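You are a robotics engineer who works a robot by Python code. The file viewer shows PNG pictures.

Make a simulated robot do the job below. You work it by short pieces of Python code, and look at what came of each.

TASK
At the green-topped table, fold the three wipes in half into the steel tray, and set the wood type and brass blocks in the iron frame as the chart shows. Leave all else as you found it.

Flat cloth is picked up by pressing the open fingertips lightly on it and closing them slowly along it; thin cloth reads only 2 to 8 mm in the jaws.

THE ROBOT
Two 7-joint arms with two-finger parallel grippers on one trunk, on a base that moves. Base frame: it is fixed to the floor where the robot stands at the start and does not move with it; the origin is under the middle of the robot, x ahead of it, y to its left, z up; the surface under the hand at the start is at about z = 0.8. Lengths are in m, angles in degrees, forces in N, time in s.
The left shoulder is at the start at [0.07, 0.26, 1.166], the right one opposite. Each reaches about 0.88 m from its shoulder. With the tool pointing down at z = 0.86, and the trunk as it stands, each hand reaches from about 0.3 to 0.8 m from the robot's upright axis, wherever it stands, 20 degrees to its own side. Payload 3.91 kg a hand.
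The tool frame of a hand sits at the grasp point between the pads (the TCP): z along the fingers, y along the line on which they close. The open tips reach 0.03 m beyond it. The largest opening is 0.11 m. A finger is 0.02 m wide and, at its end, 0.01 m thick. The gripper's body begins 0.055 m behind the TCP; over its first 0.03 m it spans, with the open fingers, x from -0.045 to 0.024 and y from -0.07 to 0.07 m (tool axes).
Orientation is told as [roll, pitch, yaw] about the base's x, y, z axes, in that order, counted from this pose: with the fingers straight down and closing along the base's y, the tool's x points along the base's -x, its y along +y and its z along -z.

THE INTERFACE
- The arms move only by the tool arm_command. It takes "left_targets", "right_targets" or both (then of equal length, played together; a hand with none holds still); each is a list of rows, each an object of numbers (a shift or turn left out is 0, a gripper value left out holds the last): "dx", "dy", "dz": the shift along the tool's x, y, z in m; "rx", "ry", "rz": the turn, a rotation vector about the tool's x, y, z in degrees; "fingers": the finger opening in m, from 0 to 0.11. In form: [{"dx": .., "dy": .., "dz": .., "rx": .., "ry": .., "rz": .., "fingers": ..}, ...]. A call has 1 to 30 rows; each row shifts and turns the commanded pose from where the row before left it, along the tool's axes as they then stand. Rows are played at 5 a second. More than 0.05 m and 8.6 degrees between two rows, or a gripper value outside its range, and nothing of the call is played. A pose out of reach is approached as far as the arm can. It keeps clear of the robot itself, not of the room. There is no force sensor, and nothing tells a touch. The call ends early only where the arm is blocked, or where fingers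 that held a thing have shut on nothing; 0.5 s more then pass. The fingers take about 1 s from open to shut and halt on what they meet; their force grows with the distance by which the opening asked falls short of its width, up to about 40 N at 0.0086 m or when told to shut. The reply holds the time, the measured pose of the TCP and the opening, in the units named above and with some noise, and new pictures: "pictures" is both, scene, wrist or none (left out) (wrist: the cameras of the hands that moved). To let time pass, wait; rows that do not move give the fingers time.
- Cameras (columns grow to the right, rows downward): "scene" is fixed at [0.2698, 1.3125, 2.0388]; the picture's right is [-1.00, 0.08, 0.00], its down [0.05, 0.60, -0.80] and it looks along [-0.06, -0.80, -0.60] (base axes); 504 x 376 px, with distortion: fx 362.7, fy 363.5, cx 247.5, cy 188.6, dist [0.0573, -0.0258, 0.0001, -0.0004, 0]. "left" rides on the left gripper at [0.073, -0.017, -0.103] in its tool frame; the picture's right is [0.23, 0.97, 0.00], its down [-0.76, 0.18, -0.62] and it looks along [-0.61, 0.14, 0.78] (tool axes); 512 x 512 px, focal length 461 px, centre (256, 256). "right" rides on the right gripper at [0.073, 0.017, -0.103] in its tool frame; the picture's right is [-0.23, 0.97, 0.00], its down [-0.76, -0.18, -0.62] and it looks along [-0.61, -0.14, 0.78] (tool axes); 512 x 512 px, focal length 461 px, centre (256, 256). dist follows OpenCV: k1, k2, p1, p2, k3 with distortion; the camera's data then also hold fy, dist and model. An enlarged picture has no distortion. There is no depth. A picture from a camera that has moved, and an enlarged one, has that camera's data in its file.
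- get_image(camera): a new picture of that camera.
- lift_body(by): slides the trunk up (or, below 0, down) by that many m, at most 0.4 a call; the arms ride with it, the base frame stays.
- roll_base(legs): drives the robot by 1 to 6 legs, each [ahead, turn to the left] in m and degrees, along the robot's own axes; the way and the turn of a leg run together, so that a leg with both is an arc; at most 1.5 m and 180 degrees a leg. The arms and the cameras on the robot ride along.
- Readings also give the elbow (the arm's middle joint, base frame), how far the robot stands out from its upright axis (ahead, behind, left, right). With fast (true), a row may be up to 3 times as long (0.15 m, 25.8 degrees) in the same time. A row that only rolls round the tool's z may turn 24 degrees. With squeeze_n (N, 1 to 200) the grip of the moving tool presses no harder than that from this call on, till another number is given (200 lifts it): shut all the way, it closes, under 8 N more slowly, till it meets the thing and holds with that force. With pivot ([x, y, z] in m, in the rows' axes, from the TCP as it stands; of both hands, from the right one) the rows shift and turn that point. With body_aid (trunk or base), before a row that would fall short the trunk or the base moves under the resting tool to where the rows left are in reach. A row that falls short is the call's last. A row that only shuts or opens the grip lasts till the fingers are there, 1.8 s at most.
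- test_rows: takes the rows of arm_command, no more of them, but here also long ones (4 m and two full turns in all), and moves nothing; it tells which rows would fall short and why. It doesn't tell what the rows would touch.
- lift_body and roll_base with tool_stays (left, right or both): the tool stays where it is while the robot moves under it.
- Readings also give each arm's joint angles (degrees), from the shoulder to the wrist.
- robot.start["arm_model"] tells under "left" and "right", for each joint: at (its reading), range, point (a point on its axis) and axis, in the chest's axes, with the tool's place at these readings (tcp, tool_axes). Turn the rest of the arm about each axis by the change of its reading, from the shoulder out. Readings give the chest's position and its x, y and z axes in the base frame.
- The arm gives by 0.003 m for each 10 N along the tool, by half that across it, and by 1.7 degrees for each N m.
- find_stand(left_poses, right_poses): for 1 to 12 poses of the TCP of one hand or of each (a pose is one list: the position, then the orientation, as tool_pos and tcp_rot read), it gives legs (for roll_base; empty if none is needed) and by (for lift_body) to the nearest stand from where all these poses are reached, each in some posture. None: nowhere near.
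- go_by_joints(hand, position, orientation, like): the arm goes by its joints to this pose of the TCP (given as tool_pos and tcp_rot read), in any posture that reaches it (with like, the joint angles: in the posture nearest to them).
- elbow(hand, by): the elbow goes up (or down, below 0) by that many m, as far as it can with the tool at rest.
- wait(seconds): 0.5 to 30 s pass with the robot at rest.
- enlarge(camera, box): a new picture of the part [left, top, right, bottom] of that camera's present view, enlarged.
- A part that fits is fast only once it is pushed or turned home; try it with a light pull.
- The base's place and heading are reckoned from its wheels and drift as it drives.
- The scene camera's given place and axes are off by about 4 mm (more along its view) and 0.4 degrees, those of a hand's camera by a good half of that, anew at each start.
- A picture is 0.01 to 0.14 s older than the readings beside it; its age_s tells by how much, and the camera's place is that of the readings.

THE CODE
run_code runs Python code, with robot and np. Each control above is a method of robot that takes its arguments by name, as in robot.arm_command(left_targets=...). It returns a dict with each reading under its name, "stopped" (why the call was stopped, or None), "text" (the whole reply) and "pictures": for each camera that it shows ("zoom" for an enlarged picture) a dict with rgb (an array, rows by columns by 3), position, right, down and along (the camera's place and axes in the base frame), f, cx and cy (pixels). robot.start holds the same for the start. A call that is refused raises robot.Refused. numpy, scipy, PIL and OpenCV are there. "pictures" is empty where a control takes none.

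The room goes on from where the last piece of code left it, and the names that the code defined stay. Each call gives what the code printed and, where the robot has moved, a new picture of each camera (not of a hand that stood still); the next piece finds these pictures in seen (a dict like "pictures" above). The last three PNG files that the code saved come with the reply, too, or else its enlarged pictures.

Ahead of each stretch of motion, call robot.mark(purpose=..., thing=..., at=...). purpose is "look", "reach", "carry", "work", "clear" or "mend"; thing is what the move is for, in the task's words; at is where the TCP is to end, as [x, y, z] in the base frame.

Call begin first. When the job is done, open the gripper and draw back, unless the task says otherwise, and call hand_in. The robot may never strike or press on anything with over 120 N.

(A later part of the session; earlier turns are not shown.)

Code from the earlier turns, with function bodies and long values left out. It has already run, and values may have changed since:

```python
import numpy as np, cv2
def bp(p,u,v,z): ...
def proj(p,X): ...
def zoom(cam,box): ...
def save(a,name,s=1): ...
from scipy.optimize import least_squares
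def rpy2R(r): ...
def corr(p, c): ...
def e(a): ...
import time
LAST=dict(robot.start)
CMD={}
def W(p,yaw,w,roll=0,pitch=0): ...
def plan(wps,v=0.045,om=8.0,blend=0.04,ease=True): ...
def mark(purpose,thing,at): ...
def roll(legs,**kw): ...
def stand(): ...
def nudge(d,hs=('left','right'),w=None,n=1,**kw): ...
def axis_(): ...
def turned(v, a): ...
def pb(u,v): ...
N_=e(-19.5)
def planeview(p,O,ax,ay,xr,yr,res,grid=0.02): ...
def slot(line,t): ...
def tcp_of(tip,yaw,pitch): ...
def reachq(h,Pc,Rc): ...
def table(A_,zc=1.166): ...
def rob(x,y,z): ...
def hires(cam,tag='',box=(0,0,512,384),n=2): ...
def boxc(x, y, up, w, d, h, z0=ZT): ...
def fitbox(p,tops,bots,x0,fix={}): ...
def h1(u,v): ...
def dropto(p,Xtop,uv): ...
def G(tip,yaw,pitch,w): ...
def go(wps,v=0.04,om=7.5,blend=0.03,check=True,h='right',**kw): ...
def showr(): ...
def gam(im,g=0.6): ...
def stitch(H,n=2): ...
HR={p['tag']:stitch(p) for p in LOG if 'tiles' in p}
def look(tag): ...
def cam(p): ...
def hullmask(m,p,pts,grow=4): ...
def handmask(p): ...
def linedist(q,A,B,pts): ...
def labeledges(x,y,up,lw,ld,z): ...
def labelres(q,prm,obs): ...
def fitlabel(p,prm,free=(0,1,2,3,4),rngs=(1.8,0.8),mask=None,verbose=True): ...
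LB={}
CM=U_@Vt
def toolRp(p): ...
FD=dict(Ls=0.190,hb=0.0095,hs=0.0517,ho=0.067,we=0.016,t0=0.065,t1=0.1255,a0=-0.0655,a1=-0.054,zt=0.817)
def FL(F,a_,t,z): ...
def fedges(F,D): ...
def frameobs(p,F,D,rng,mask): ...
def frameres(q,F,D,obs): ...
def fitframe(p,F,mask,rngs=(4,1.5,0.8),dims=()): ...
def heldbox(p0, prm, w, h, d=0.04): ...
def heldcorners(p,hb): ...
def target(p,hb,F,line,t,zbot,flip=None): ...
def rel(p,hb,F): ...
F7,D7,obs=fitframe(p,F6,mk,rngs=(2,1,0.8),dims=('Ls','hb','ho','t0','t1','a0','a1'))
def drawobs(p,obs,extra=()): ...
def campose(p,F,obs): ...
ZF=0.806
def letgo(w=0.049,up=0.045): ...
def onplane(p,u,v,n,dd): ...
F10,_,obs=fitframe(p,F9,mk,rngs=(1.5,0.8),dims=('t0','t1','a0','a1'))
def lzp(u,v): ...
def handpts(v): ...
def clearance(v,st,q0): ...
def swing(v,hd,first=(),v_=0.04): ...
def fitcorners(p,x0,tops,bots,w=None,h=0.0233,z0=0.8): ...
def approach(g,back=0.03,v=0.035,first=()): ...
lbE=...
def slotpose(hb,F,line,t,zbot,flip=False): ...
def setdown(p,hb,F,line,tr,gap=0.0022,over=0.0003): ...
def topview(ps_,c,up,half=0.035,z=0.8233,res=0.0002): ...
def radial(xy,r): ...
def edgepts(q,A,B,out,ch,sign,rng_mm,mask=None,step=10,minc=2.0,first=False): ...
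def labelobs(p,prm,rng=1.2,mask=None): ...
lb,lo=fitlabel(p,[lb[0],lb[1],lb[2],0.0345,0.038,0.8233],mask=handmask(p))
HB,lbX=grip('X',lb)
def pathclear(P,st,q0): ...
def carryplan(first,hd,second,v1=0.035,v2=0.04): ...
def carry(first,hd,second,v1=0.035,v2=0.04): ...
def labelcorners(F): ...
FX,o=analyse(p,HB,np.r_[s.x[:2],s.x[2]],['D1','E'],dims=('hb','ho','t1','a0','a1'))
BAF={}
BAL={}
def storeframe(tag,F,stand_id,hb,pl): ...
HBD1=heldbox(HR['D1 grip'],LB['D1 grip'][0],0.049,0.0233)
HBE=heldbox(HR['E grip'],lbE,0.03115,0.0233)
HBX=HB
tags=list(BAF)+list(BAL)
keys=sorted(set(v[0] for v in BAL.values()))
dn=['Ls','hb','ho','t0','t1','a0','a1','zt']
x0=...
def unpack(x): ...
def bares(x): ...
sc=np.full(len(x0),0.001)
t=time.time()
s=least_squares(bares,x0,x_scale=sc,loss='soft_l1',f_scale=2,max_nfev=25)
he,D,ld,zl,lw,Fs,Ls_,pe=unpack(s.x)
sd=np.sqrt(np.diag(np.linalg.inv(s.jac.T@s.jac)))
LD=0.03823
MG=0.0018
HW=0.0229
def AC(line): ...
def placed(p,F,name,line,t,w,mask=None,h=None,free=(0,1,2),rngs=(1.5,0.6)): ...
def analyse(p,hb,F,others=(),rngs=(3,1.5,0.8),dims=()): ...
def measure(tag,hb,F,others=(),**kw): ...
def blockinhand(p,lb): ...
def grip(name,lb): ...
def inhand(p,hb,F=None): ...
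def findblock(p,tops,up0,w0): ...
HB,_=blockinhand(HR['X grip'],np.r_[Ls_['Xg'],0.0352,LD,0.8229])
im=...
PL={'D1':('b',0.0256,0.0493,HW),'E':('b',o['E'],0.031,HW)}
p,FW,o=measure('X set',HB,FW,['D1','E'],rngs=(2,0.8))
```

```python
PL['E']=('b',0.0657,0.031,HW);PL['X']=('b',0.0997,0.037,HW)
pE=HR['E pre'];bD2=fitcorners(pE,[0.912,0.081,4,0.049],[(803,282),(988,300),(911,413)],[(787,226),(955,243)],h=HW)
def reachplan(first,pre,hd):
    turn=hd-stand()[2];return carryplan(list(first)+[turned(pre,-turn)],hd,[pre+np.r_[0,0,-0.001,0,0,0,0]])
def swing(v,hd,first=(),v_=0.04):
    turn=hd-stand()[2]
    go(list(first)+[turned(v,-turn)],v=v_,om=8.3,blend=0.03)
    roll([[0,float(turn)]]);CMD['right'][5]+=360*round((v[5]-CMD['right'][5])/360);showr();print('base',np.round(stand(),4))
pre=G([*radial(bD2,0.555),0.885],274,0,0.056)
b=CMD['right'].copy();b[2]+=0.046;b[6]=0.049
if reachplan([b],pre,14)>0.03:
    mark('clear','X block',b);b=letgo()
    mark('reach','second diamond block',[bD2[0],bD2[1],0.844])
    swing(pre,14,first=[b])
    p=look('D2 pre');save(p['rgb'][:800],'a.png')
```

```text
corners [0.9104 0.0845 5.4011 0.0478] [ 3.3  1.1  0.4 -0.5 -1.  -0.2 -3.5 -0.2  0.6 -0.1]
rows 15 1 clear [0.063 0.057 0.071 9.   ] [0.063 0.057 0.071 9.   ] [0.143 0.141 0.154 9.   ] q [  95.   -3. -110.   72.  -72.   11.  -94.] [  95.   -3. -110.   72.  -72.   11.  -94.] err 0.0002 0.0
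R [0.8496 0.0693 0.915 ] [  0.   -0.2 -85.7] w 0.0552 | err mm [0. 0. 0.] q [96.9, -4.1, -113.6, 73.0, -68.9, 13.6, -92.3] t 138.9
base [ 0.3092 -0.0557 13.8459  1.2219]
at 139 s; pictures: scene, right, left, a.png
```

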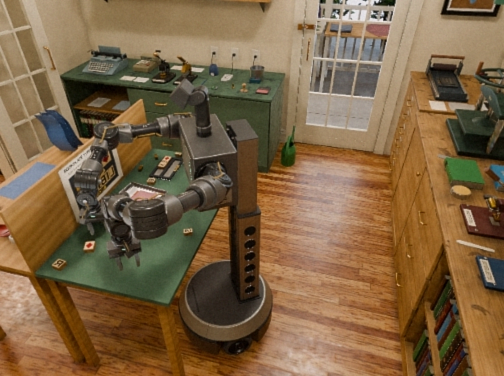

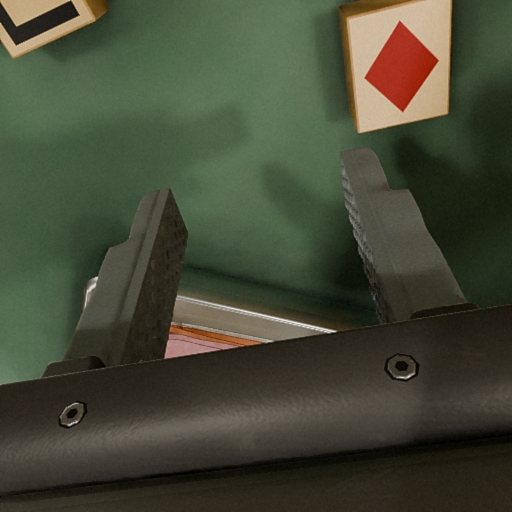

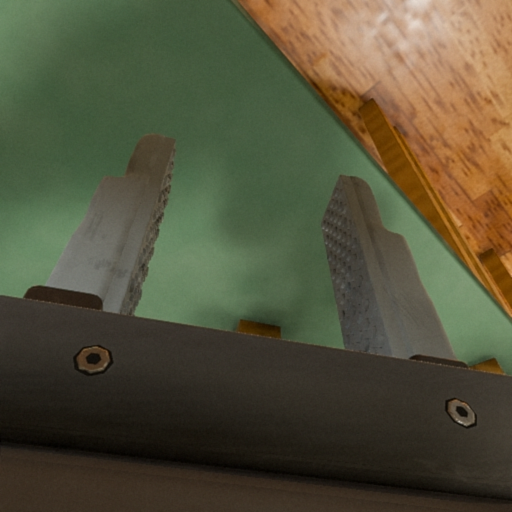

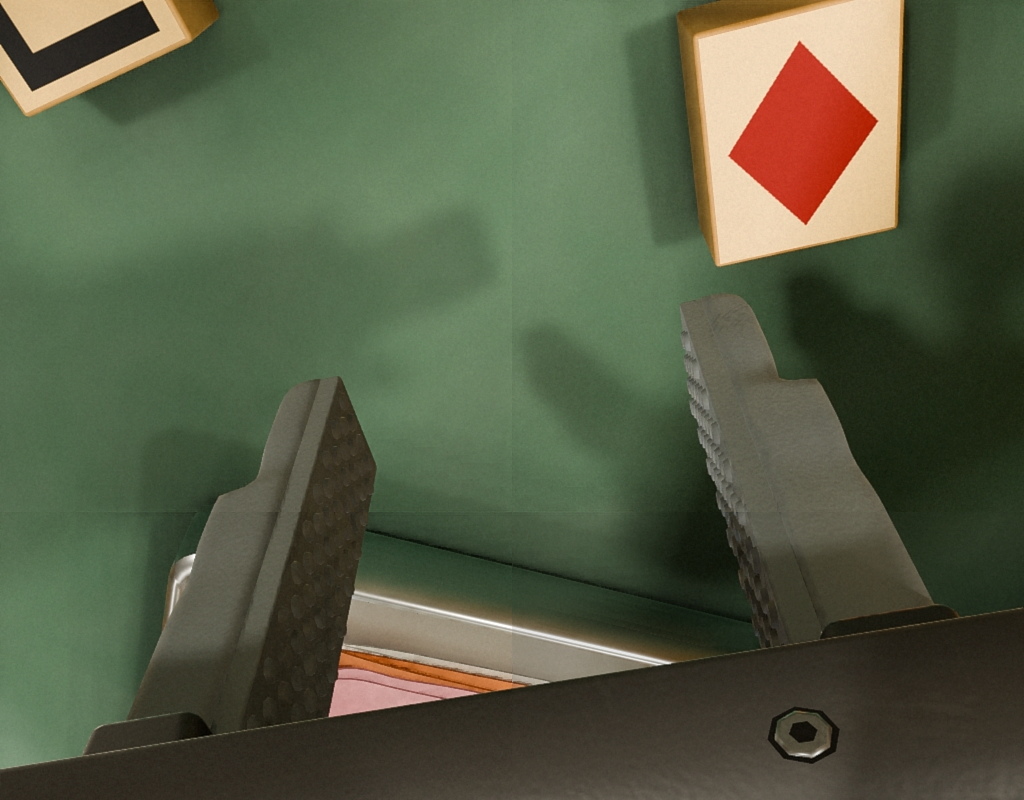

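```python
b=fitcorners(p,bD2,[(694,34),(717,267),(898,229)],[(677,13)],h=HW)
lb,lo=fitlabel(p,[b[0],b[1],b[2],0.0475,LD,0.8+HW],mask=handmask(p),rngs=(1.2,0.6))
g=G([lb[0],lb[1],0.8132],lb[2]+270,0,0.056);print(clearance(g,stand(),LAST['right_joint angles']))
mark('reach','second diamond block',g)
approach(g);HB,lbD2=grip('D2',lb)
```

```text
corners [0.912  0.0827 4.1178 0.0487] [-0.1  1.1 -1.   0.3  0.8 -0.1  0.2 -1.2]
label [0.9119 0.0826] 4.4 [ 47.34  38.11 822.9 ] n [26, 19, 24, 14] med px 0.05
(array([0.089, 0.087, 0.117, 0.165]), array([  87.,  -14., -126.,   41.,  -63.,   24., -109.]), np.float64(0.0))
R [0.912 0.082 0.843] [ -0.1  -0.2 -85.7] w 0.0552 | err mm [ 0.1 -0.6 -0.2] q [87.5, -14.4, -127.0, 40.9, -62.7, 24.9, -108.3] t 140.4
R [0.9124 0.082  0.8435] [ -0.1   0.2 -85.7] w 0.0393 | err mm [ 0.5 -0.6  0.3] q [87.6, -14.0, -126.5, 41.5, -62.4, 24.5, -108.2] t 142.6
label [0.9128 0.0815] 4.51 [ 47.45  38.23 822.59] n [28, 23, 27, 28] med px 0.07
in hand [1.700e-01 2.000e-02 2.075e+01] w 49.25
at 143 s; pictures: scene, right, a.png
```

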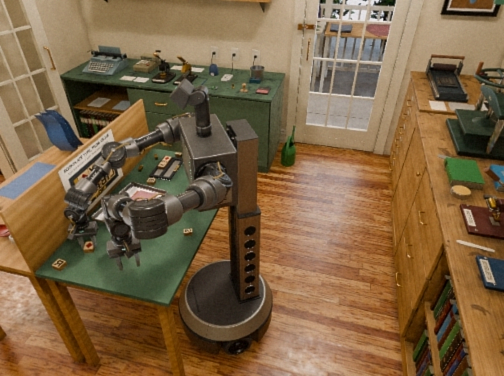

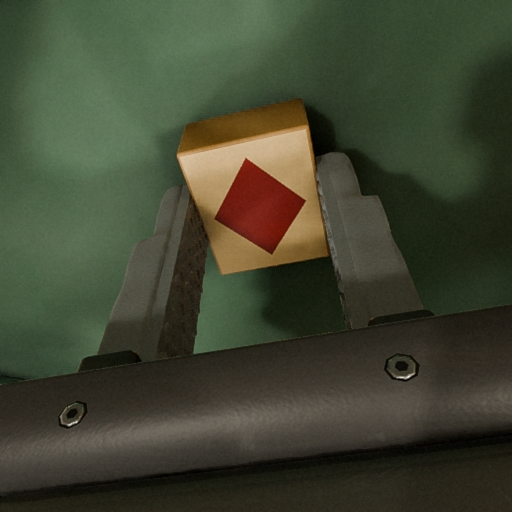

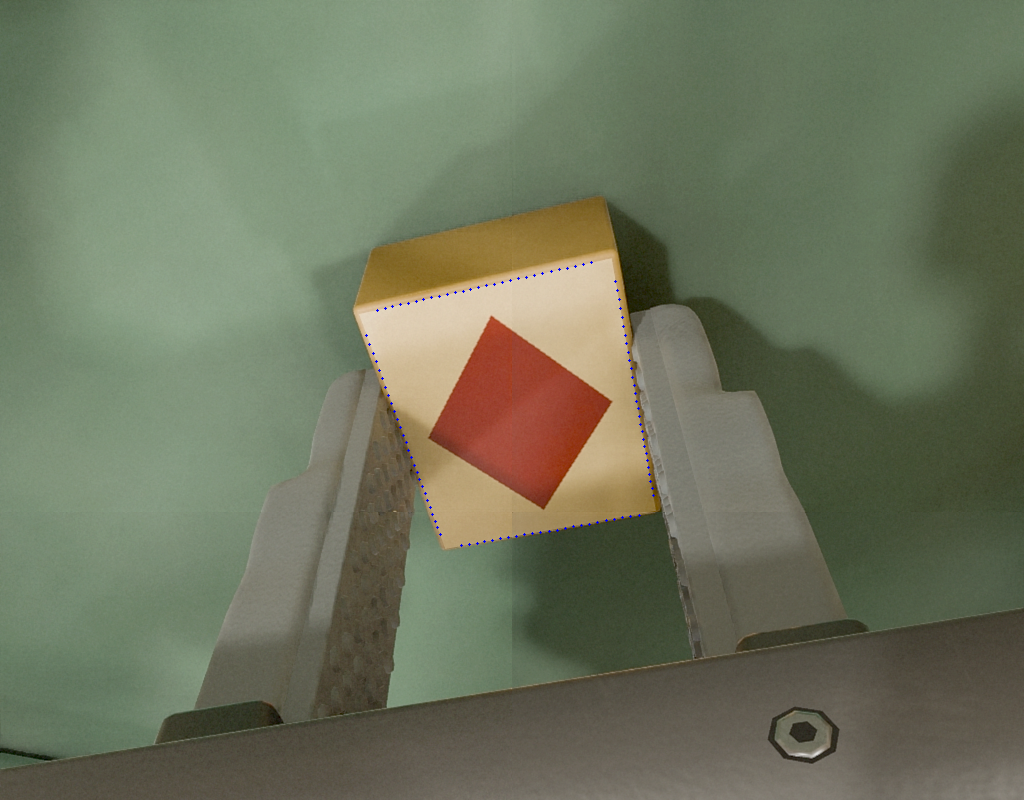

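```python
tD=0.1182+HB['w']/2
hv=slotpose(HB,FW,'b',tD+0.003,0.842,flip=True);print(hv)
c=CMD['right'].copy();c[2]+=0.035;c[5]-=4
c2=W([*radial(c,0.52),0.91],205,0)
mid=W([*(axis_()[:2]+0.53*e(-33)[:2]),0.91],125,0)
mid2=hv.copy();mid2[2]+=0.012;mid2[:2]+=0.015*e(FW[2]+90)[:2];mid2[5]+=6
first,second=[c,c2],[mid,mid2,hv]
if carryplan(first,-12,second)>0.03:
    mark('carry','second diamond block',slotpose(HB,FW,'b',tD,ZF,True))
    carry(first,-12,second,v1=[0.02,0.035],v2=[0.04,0.04,0.02])
    p,FW,o=measure('D2 over',HB,FW,['X'],rngs=(4,2,0.8));inhand(p,HB)
```

```text
[ 6.72413194e-01 -5.18584438e-01  8.85652186e-01 -7.44267527e-03
  2.94013690e-01  7.18372914e+01  0.00000000e+00]
rows 10 14 clear [0.089 0.087 0.117 0.103] [0.046 0.092 0.091 0.1  ] [0.047 0.092 0.088 0.12 ] q [ 89.  -0. -98.  79. -82.   0. -21.] [ 85.  55. -98. 111. -80.  -7.  62.] err 0.0002 0.0
R [ 0.6721 -0.5196  0.8852] [ 0.1  0.4 71.9] w 0.0393 | err mm [-0.3 -1.  -0.5] q [96.8, 53.9, -116.1, 112.7, -69.8, -4.2, 63.5] t 152.0
frame [ 0.5978 -0.6477] -17.91 {} 0:25(0.6) 5:30(-0.2) 6:53(-0.0) 11:15(-0.1) 13:13(-0.1) 15:5(0.2)
held: a off 0.33  t 119.72..168.97  foot z 0.8417  yaw off -0.05 tilt 0.07
X a off -0.18 t 99.57 (81.07..118.07) yaw -0.04 label 35.20 x 38.23 z 0.8289 [24, 0, 18, 23]
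shift in hand mm [ 0.06 -0.    0.  ] [47.38 38.23] 0.01
at 152 s; pictures: scene, right, left, a.png
```

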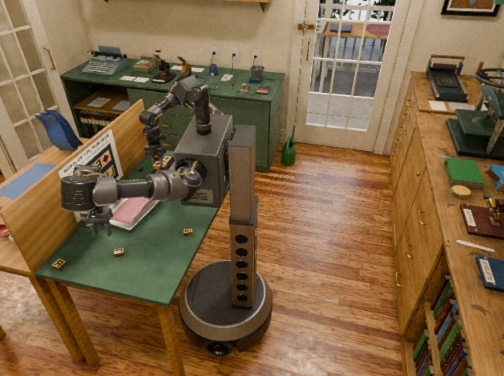

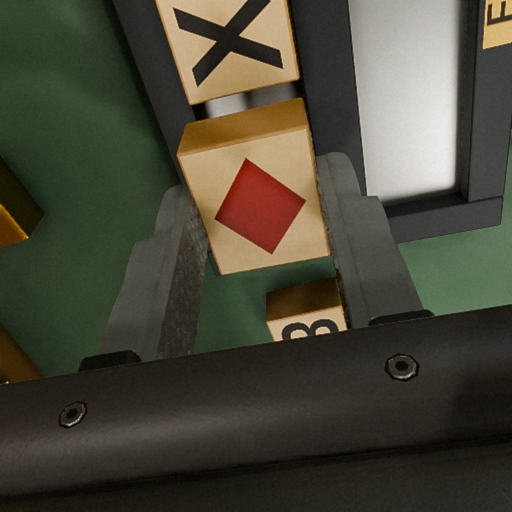

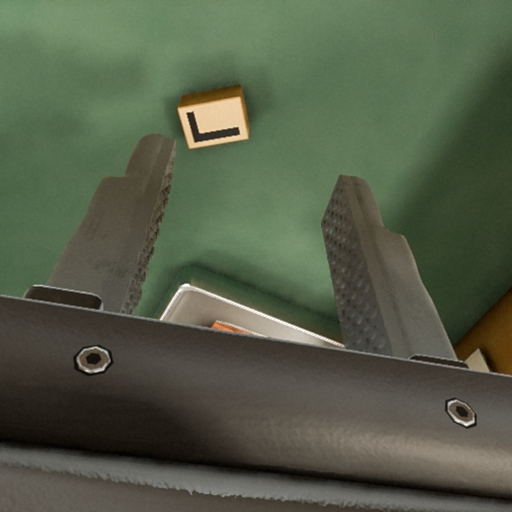

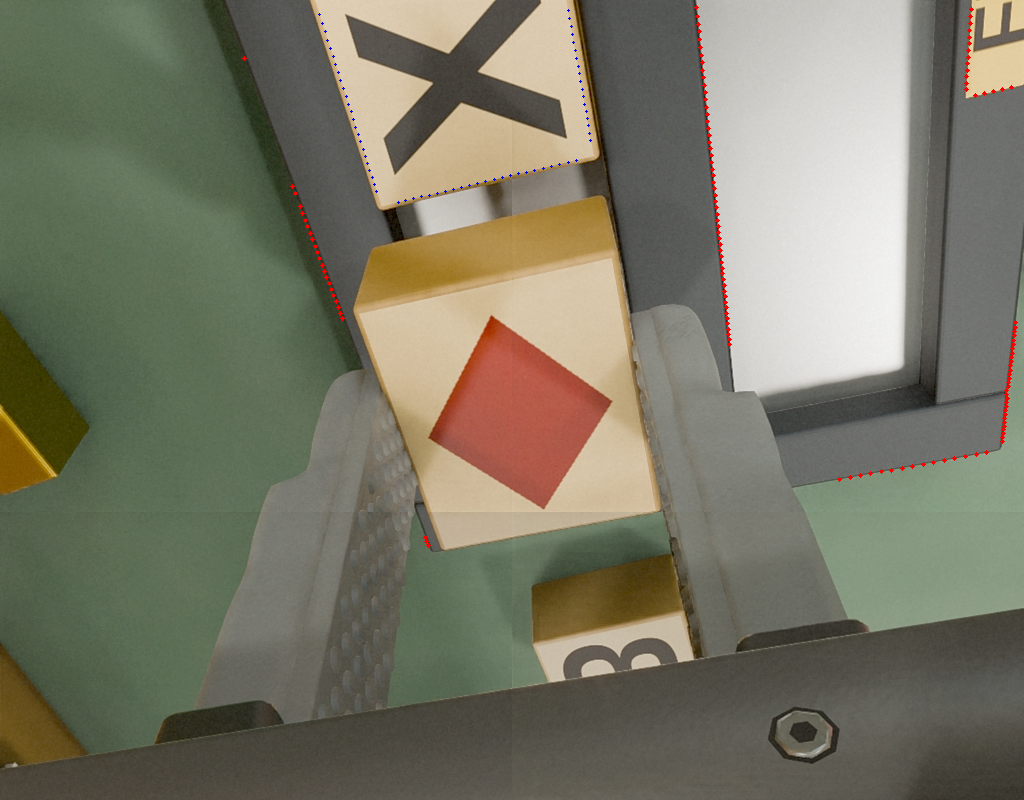

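```python
setdown(p,HB,FW,'b',o['X']+0.0185,over=0.0006)
p,FW,o=measure('D2 set',HB,FW,['X'],rngs=(2,0.8));inhand(p,HB)
ZT=0.8
def fitbox(p,tops,bots,x0,fix={}):
    q=cam(p);names=['x','y','up','w','d','h'];free=[i for i,n in enumerate(names) if n not in fix]
    x0=np.array(x0,float)
    for n,v in fix.items(): x0[names.index(n)]=v
    uv=proj(q,boxc(*x0,0.8))
    idx=[np.argmin(np.linalg.norm(uv[:4]-t,axis=1)) for t in tops]+[4+np.argmin(np.linalg.norm(uv[4:]-t,axis=1)) for t in bots]
    obs=np.array(list(tops)+list(bots),float)
    def f(v):
        x=x0.copy();x[free]=v;return (proj(q,boxc(*x,0.8))[idx]-obs).ravel()
    s=least_squares(f,x0[free],x_scale=np.array([.001,.001,1,.001,.001,.001])[free]);x=x0.copy();x[free]=s.x
    print('box',x.round(4),'rms px %.2f'%np.sqrt(np.mean(s.fun**2)));return x
bb1=fitbox(HR['pre2'],[(61,306),(212,329),(213,372),(67,352)],[(82,265),(226,288)],[0.787,-0.557,-101,.016,.04,.02])
save(gam(HR['E set']['rgb'][500:720,0:220]),'b.png',4)
save(gam(HR['D1 done']['rgb'][20:320,0:200]),'c.png',3)
```

```text
R [ 0.6719 -0.5209  0.8498] [ 0.1  0.3 71.9] w 0.0393 | err mm [ 0.5 -0.3  0.4] q [90.5, 52.9, -116.6, 108.6, -65.2, -7.9, 60.3] t 154.3
frame [ 0.5975 -0.6474] -17.97 {} 0:23(0.0) 6:56(-0.0) 11:30(-0.1)
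held: a off 0.55  t 118.27..167.52  foot z 0.8062  yaw off 0.03 tilt 0.03
X a off -0.18 t 99.43 (80.93..117.93) yaw 0.00 label 35.20 x 38.23 z 0.8289 [29, 15, 23, 0]
shift in hand mm [-0.  0. -0.] [47.56 38.24] -0.01
box [ 7.875000e-01 -5.584000e-01 -1.010451e+02  1.520000e-02  3.960000e-02
  2.040000e-02] rms px 0.39
at 154 s; pictures: scene, right, a.png, b.png, c.png
```

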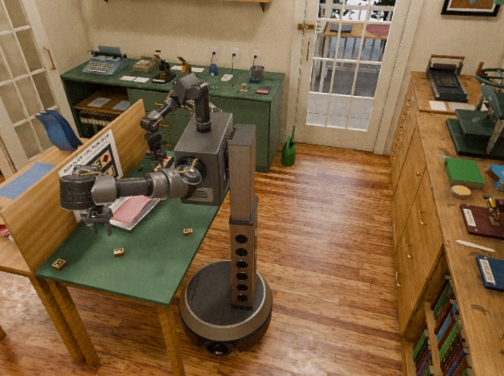

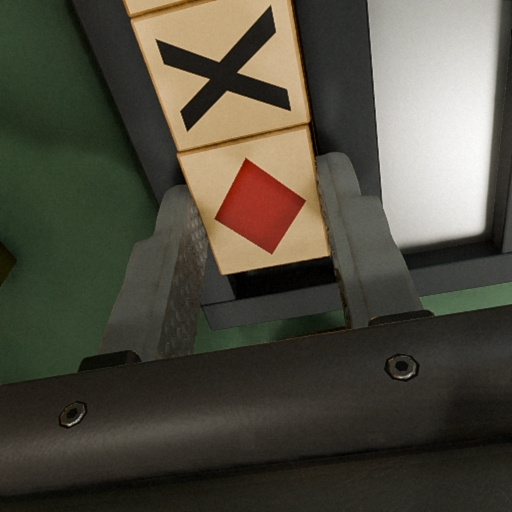

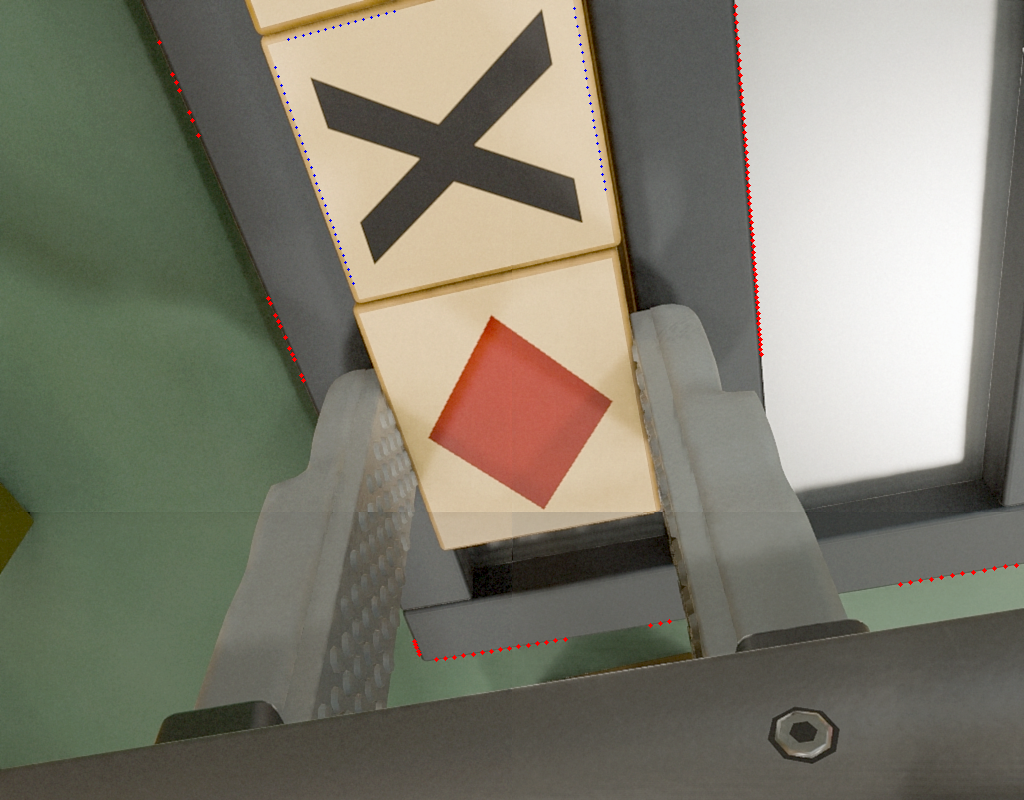

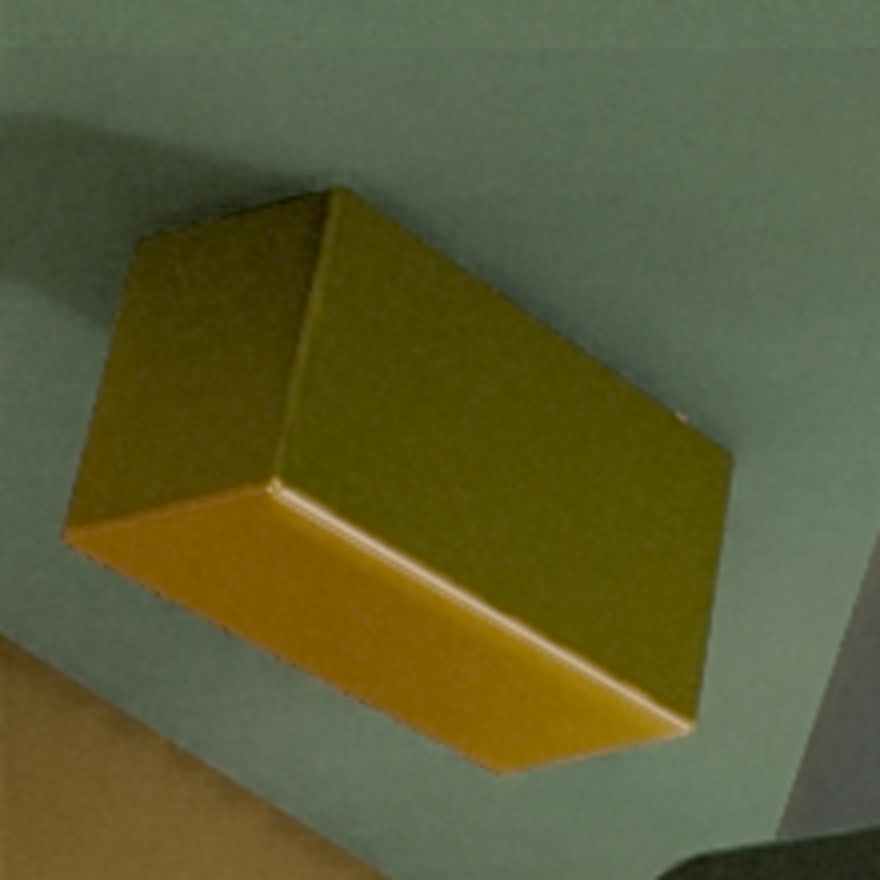

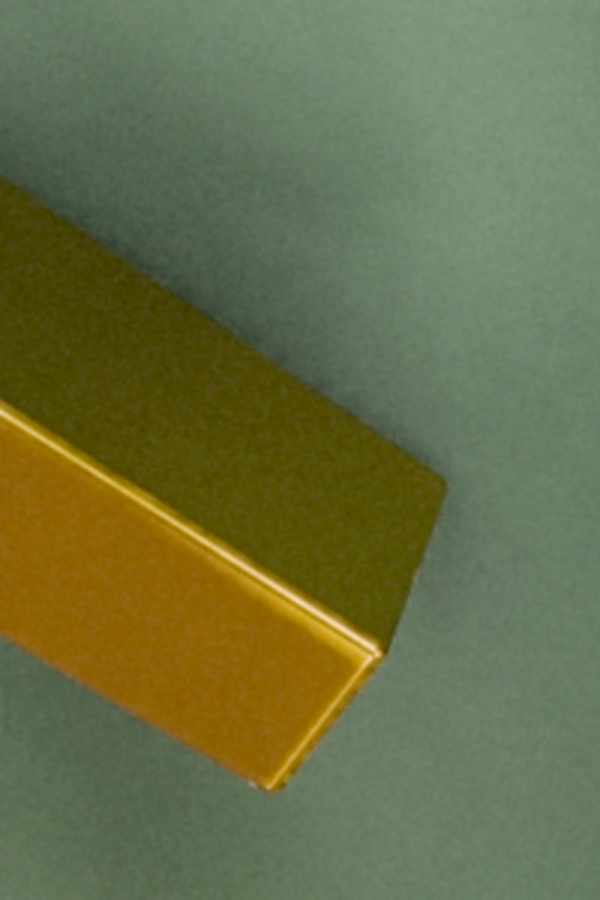

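```python
PL['X']=('b',0.0995,0.037,HW);PL['D2']=('b',0.1428,0.0493,HW)
f4=lambda u,v:((u+.5)/4-.5,500+(v+.5)/4-.5)
bb1=fitbox(HR['E set'],[f4(62,539),f4(274,484),f4(697,727),f4(502,775)],[f4(139,237),f4(338,182),f4(736,455)],[0.7875,-0.5584,-101,.016,.04,.021])
f3=lambda u,v:((u+.5)/3-.5,20+(v+.5)/3-.5)
x0=[0.706,-0.684,-78,.016,.04,.021]
bb2=fitbox(HR['D1 done'],[f3(386,655),f3(272,794)],[f3(447,482)],x0,fix=dict(d=0.04,h=0.0208))
# fingers sit 4 mm to the side that will be the line's free end
HBR=0.0208
def brassgrasp(b,phi,pitch,off):
    return G(np.r_[b[:2],0.8+0.0138]+off*e(phi),phi,pitch,0.056)
g=brassgrasp(bb1,bb1[2]+90,-10,0.004);print(g,clearance(g,stand(),LAST['right_joint angles']))
hv=g.copy();hv[:3]-=0.035*rpy2R(g[3:6])[:,2]
b=CMD['right'].copy();b[2]+=0.036;b[6]=0.049
P=plan({'right':[b,hv]},v=0.03,om=8.3,blend=0.025)['right'];c=pathclear(P,stand(),LAST['right_joint angles']);print(c)
if c[0].min()>0.012:
    mark('clear','second diamond block',b);b=letgo(up=0.035)
    mark('reach','brass block',g);go([b,hv],v=[0.02,0.03],om=8.3,blend=0.025);showr()
    p=look('br1 pre');save(gam(p['rgb'][:800]),'a.png')
```

```text
box [ 7.886000e-01 -5.571000e-01 -1.006232e+02  1.520000e-02  3.970000e-02
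  2.070000e-02] rms px 0.41
box [ 7.1010e-01 -6.8520e-01 -7.6477e+01  1.5200e-02  4.0000e-02  2.0800e-02] rms px 0.43
[  0.7874452   -0.55683576   0.84334423   0.         -10.
 -10.62322651   0.056     ] (array([0.016, 0.023, 0.027, 0.19 ]), array([  84.,   47., -106.,   86.,  -61.,   -9.,  127.]), np.float64(0.0))
(array([0.022, 0.03 , 0.034, 0.195]), array([  88.,   49., -106.,   91.,  -65.,   -8.,  130.]), np.float64(0.0002))
R [ 0.782  -0.5558  0.8775] [  0.1  -9.9 -10.8] w 0.0552 | err mm [ 0.5 -0.1 -0.3] q [89.2, 49.1, -107.3, 91.0, -64.5, -7.2, 130.5] t 158.1
at 158 s; pictures: scene, right, a.png
```

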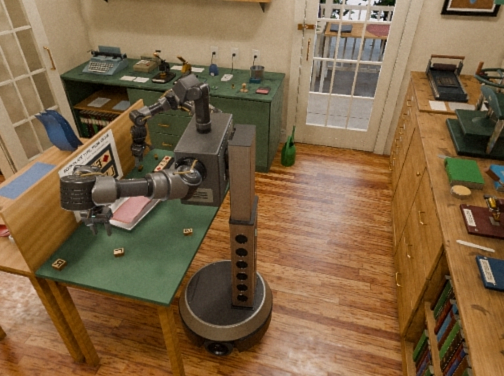

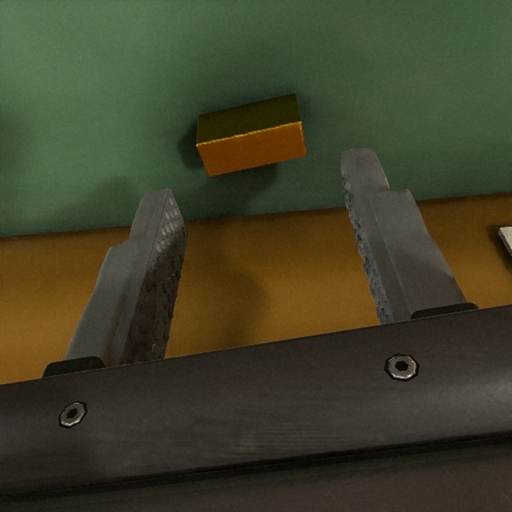

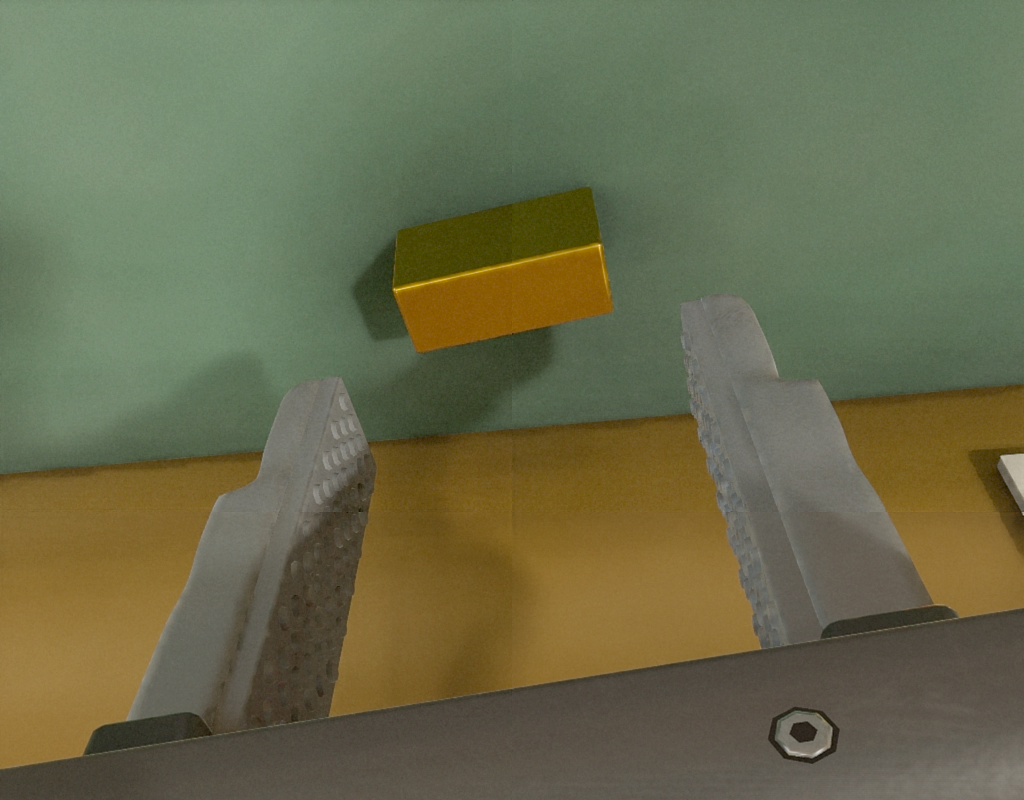

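```python
bb1=fitbox(p,[(392,290),(602,243),(613,312),(418,353)],[(397,230),(591,187)],bb1)
UB=np.mean([bp(cam(p),u,v,0.8)@N_ for u,v in[(0,474),(250,454),(520,430),(900,395)]]);print('board',UB)
g=brassgrasp(bb1,bb1[2]+90,-10,0.0045);print(clearance(g,stand(),LAST['right_joint angles']))
go([g],v=0.012);showr()
nudge(np.zeros(3),hs=['right'],w=0.0,squeeze_n=20);showr()
p=look('br1 grip');save(gam(p['rgb'][150:550,300:750]),'a.png',2)
```

```text
box [ 7.879000e-01 -5.585000e-01 -1.009515e+02  1.550000e-02  3.970000e-02
  2.050000e-02] rms px 0.53
board 0.9819479695535405
(array([0.015, 0.022, 0.026, 0.188]), array([  85.,   47., -108.,   87.,  -60.,   -8.,  128.]), np.float64(0.0))
R [ 0.788  -0.5586  0.8433] [  0.2  -9.9 -10.7] w 0.0552 | err mm [ 0.8 -0.2 -0. ] q [85.0, 47.4, -107.6, 86.4, -60.7, -8.0, 127.4] t 159.2
R [ 0.7873 -0.5587  0.8429] [  0.1  -9.9 -10.7] w 0.0396 | err mm [ 0.1 -0.3 -0.4] q [85.0, 47.5, -107.5, 86.5, -60.7, -8.1, 127.4] t 160.9
at 161 s; pictures: scene, right, a.png
```

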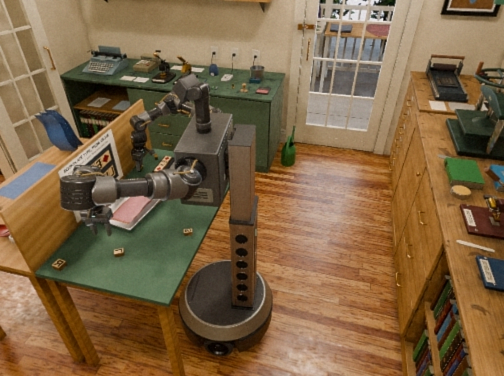

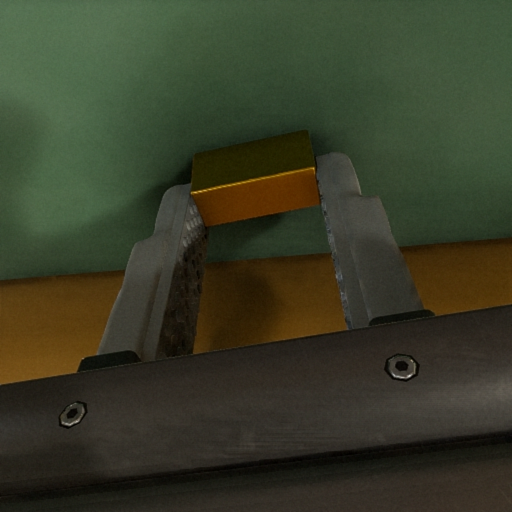

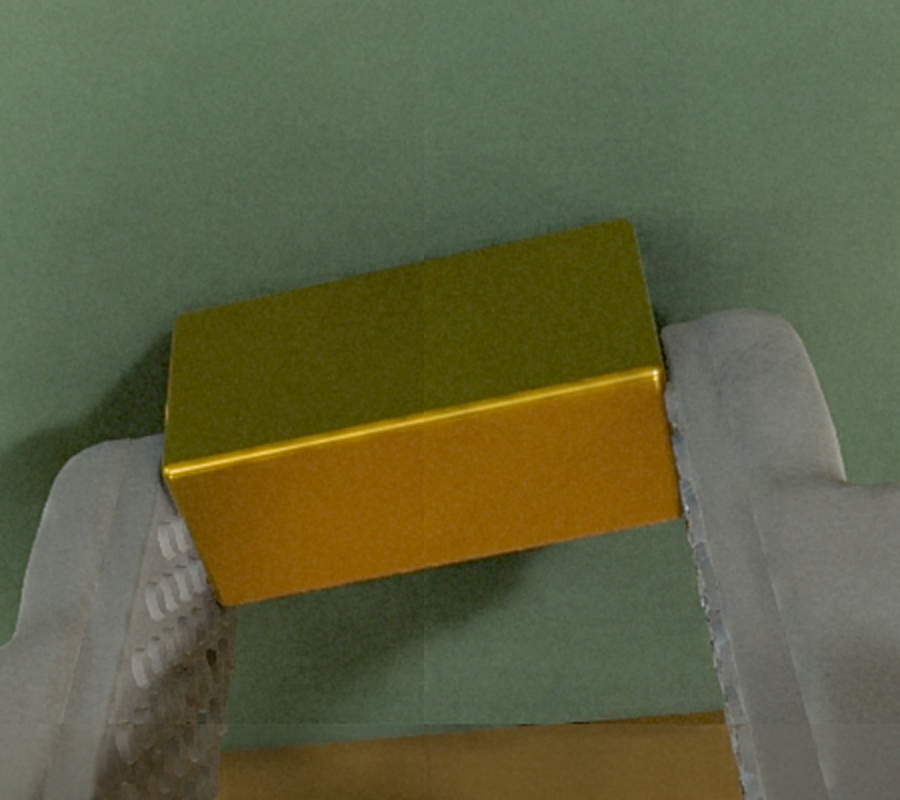

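```python
f2=lambda u,v:(300+(u+.5)/2-.5,150+(v+.5)/2-.5)
bg=fitbox(p,[f2(161,470),f2(664,366),f2(685,517),f2(224,609)],[f2(175,316),f2(632,216)],bb1)
# rounded edges make the fit read about 0.4 mm small
HB=heldbox(p,np.r_[bg[:3],0,0,0.8+bg[5]+0.0002],bg[3]+0.0004,bg[5]+0.0002);print((HB['c']*1000).round(2),HB['w'],HB['h'])
tb=0.1675+HB['w']/2
hv=slotpose(HB,FW,'b',tb+0.0032,0.838);print(hv)
c=CMD['right'].copy();c[:3]+=[-0.008,0.002,0.036]
mid2=hv.copy();mid2[2]+=0.008;mid2[:2]+=0.012*e(FW[2])[:2];mid2[5]-=8
P=plan({'right':[c,mid2,hv]},v=0.03,om=8.3,blend=0.02)['right'];cl=pathclear(P,stand(),LAST['right_joint angles']);print(cl)
if cl[0].min()>0.012:
    mark('carry','brass block',slotpose(HB,FW,'b',tb,ZF))
    go([c,mid2,hv],v=[0.015,0.03,0.02],om=8.3,blend=0.02);showr()
    p,FW,o=measure('br1 over',HB,FW,['D2'],rngs=(3,1.5,0.8))
    im=gam(p['rgb']);
    for u in proj(cam(p),heldcorners(p,HB)): cv2.circle(im,tuple(u.round().astype(int)),2,(255,0,255),-1)
    save(im[150:550,300:750],'b.png',2)
```

```text
box [ 7.87800e-01 -5.58700e-01 -1.00719e+02  1.58000e-02  3.98000e-02
  2.04000e-02] rms px 0.48
[ 3.69  0.22 21.92] 0.016193380495860842 0.020608400644110358
[ 0.68235437 -0.48708879  0.88083933  0.20884218 -9.85256423 72.02352543
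  0.        ]
(array([0.018, 0.025, 0.029, 0.191]), array([  93.,   56., -113.,  112.,  -62.,   -1.,   61.]), np.float64(0.0001))
R [ 0.6822 -0.4877  0.8803] [ 0.3 -9.9 71.9] w 0.0396 | err mm [-0.2 -0.6 -0.5] q [92.2, 56.1, -112.4, 111.9, -61.8, -1.3, 60.2] t 164.2
frame [ 0.5977 -0.6477] -18.0 {} 0:41(0.2) 6:70(-0.0) 11:28(-0.0)
held: a off -0.39  t 170.25..186.44  foot z 0.8375  yaw off -0.07 tilt 0.10
D2 a off 0.57 t 142.89 (118.24..167.54) yaw 0.10 label 47.50 x 38.23 z 0.8289 [33, 0, 26, 24]
at 164 s; pictures: scene, right, a.png, b.png
```

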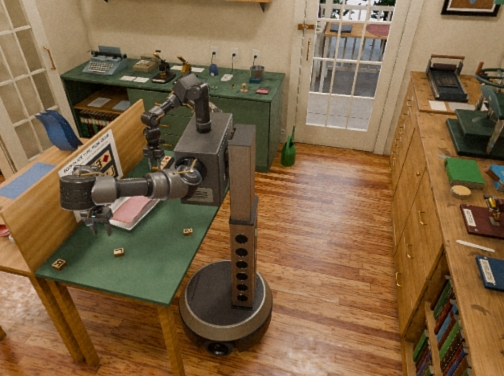

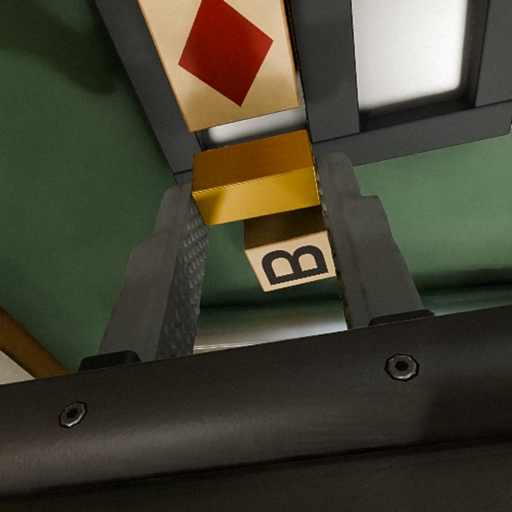

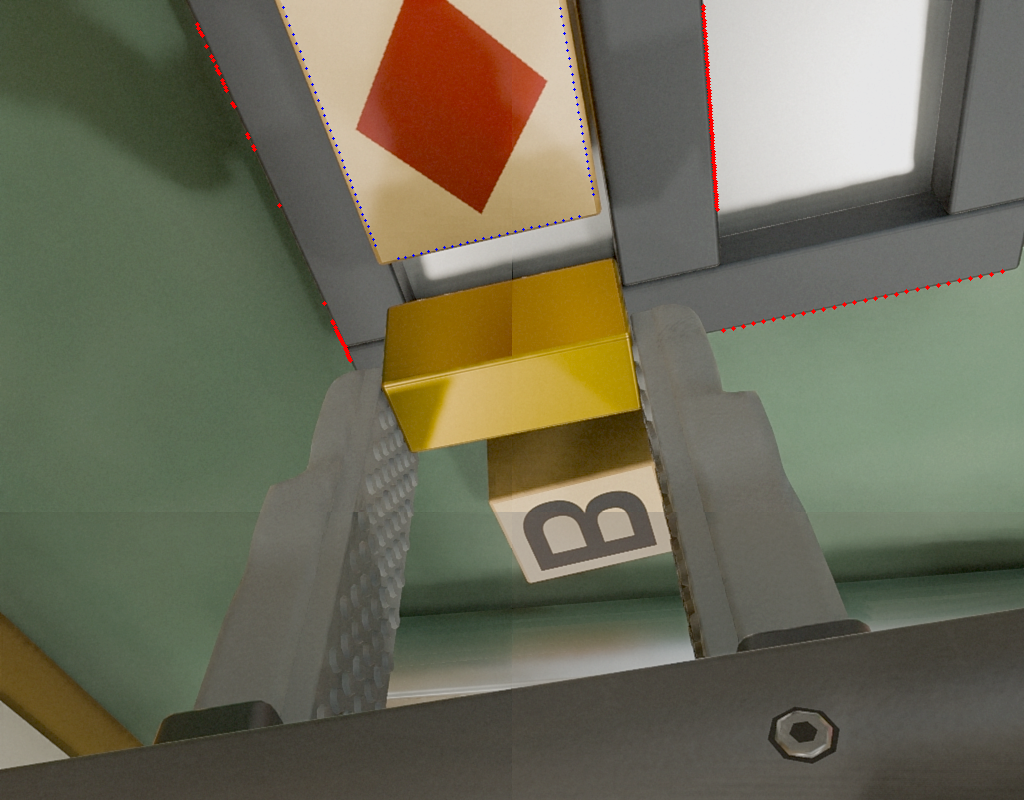

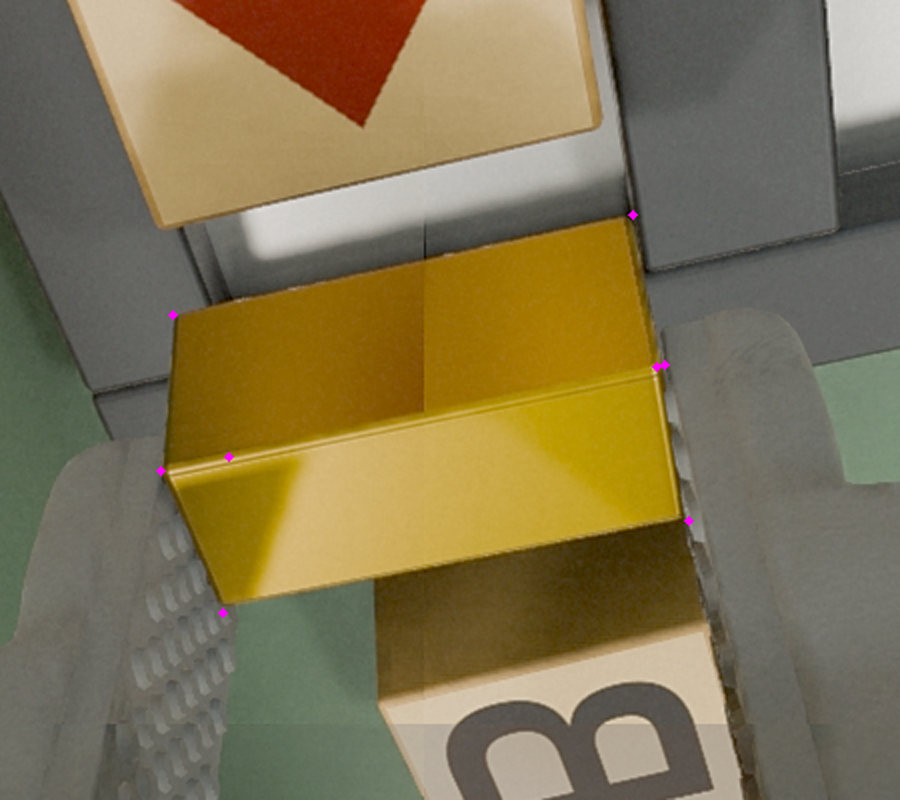

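```python
setdown(p,HB,FW,'b',o['D2']+0.0493/2,gap=0.003,over=0.0006)
p,FW,o=measure('br1 set',HB,FW,['D2'],rngs=(2,0.8))
im=gam(p['rgb']);
for u in proj(cam(p),heldcorners(p,HB)): cv2.circle(im,tuple(u.round().astype(int)),2,(255,0,255),-1)
save(im[150:550,300:750],'b.png',2)
```

```text
R [ 0.6821 -0.4907  0.849 ] [ 0.2 -9.9 71.9] w 0.0396 | err mm [ 0.4 -0.3  0.2] q [87.8, 55.5, -112.9, 108.8, -58.5, -3.4, 57.2] t 166.2
frame [ 0.5976 -0.6475] -17.97 {} 0:163(-0.1) 6:156(0.1) 11:32(0.1)
held: a off 0.50  t 167.25..183.44  foot z 0.8063  yaw off -0.12 tilt 0.11
D2 a off 0.52 t 142.75 (118.10..167.40) yaw -0.11 label 47.50 x 38.23 z 0.8289 [32, 36, 26, 0]
at 166 s; pictures: scene, right, a.png, b.png
```

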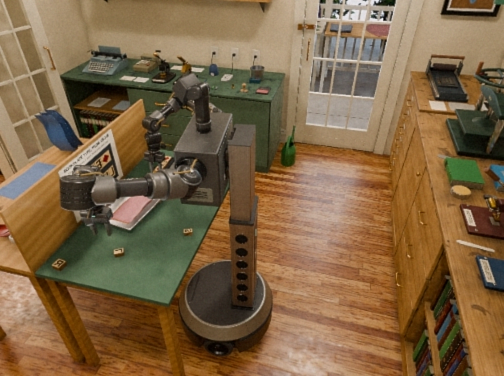

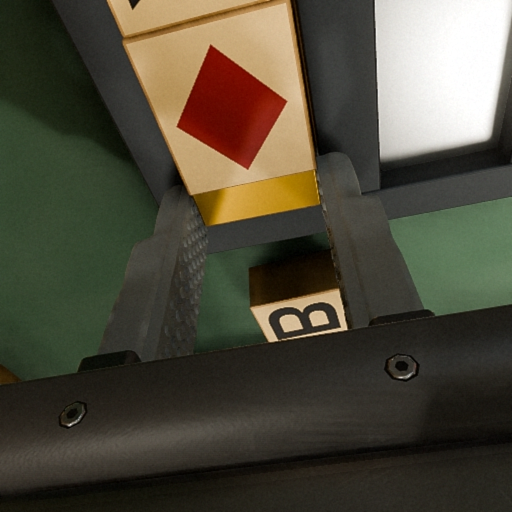

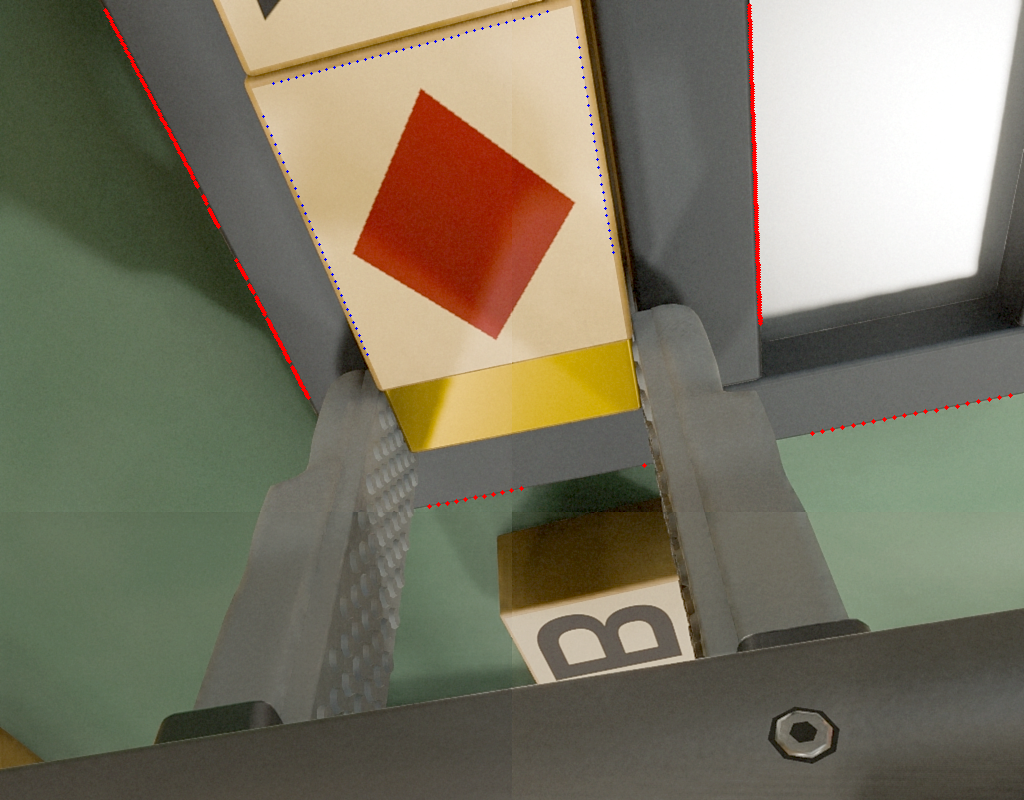

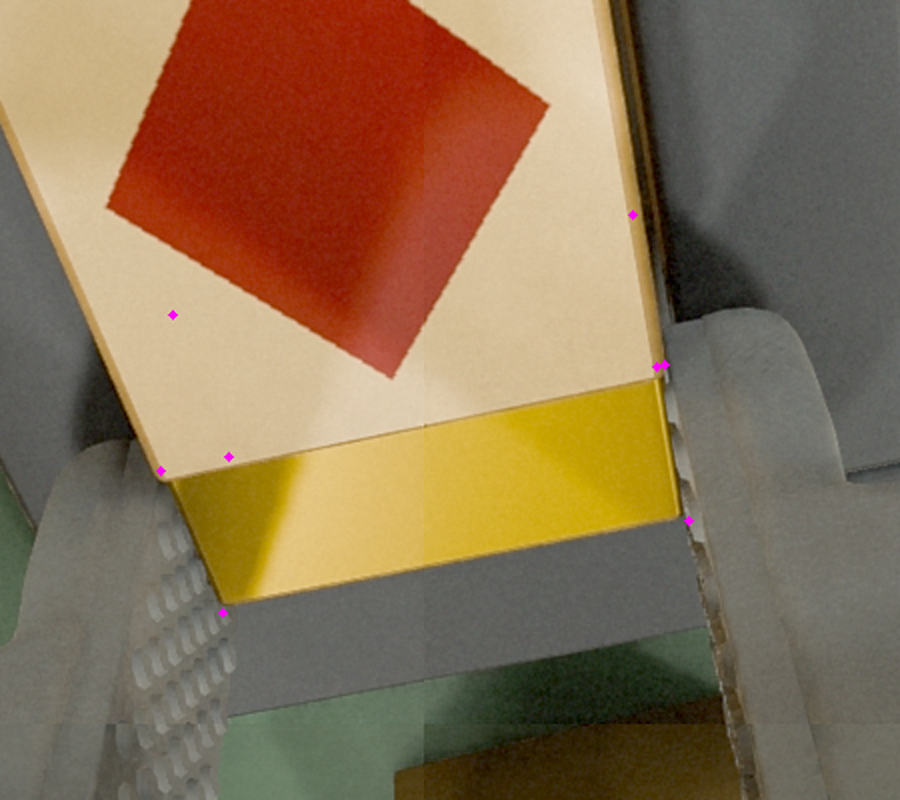

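```python
PL['br1']=('b',0.1754,0.016,0.0206)
bL=fitcorners(HR['D2 pre'],[0.772,0.131,11.5,0.028],[(28,116),(191,40)],[(218,14)],h=HW)
pre=G([bL[0]+0.002,bL[1]-0.012,0.872],101.5,0,0.056)
b=CMD['right'].copy();b[2]+=0.046;b[6]=0.049
if reachplan([b],pre,18)>0.03:
    mark('clear','brass block',b);b=letgo()
    mark('reach','L block',[bL[0],bL[1],0.844])
    swing(pre,18,first=[b])
    p=look('L pre');save(p['rgb'][:800],'a.png')
    z=zoom('scene',[140,145,196,187]);save(z['rgb'],'b.png',2)
```

```text
corners [ 0.7884  0.0546 13.0015 -0.1246] [-2.9  2.   0.5 -2.   2.5  0.5]
rows 12 1 clear [0.117 0.11  0.105 0.223] [0.123 0.117 0.117 9.   ] [0.19  0.187 0.187 9.   ] q [  93.    7. -108.   96.  -72.    1.   95.] [  93.    7. -108.   96.  -72.    1.   95.] err 0.0002 0.0
R [0.7904 0.0445 0.9021] [  0.   0. 102.] w 0.0555 | err mm [0. 0. 0.] q [95.5, 5.9, -111.6, 96.7, -68.6, 3.0, 96.6] t 171.4
base [ 0.3104 -0.0572 18.3371  1.2276]
at 171 s; pictures: scene, right, left, a.png, b.png
```

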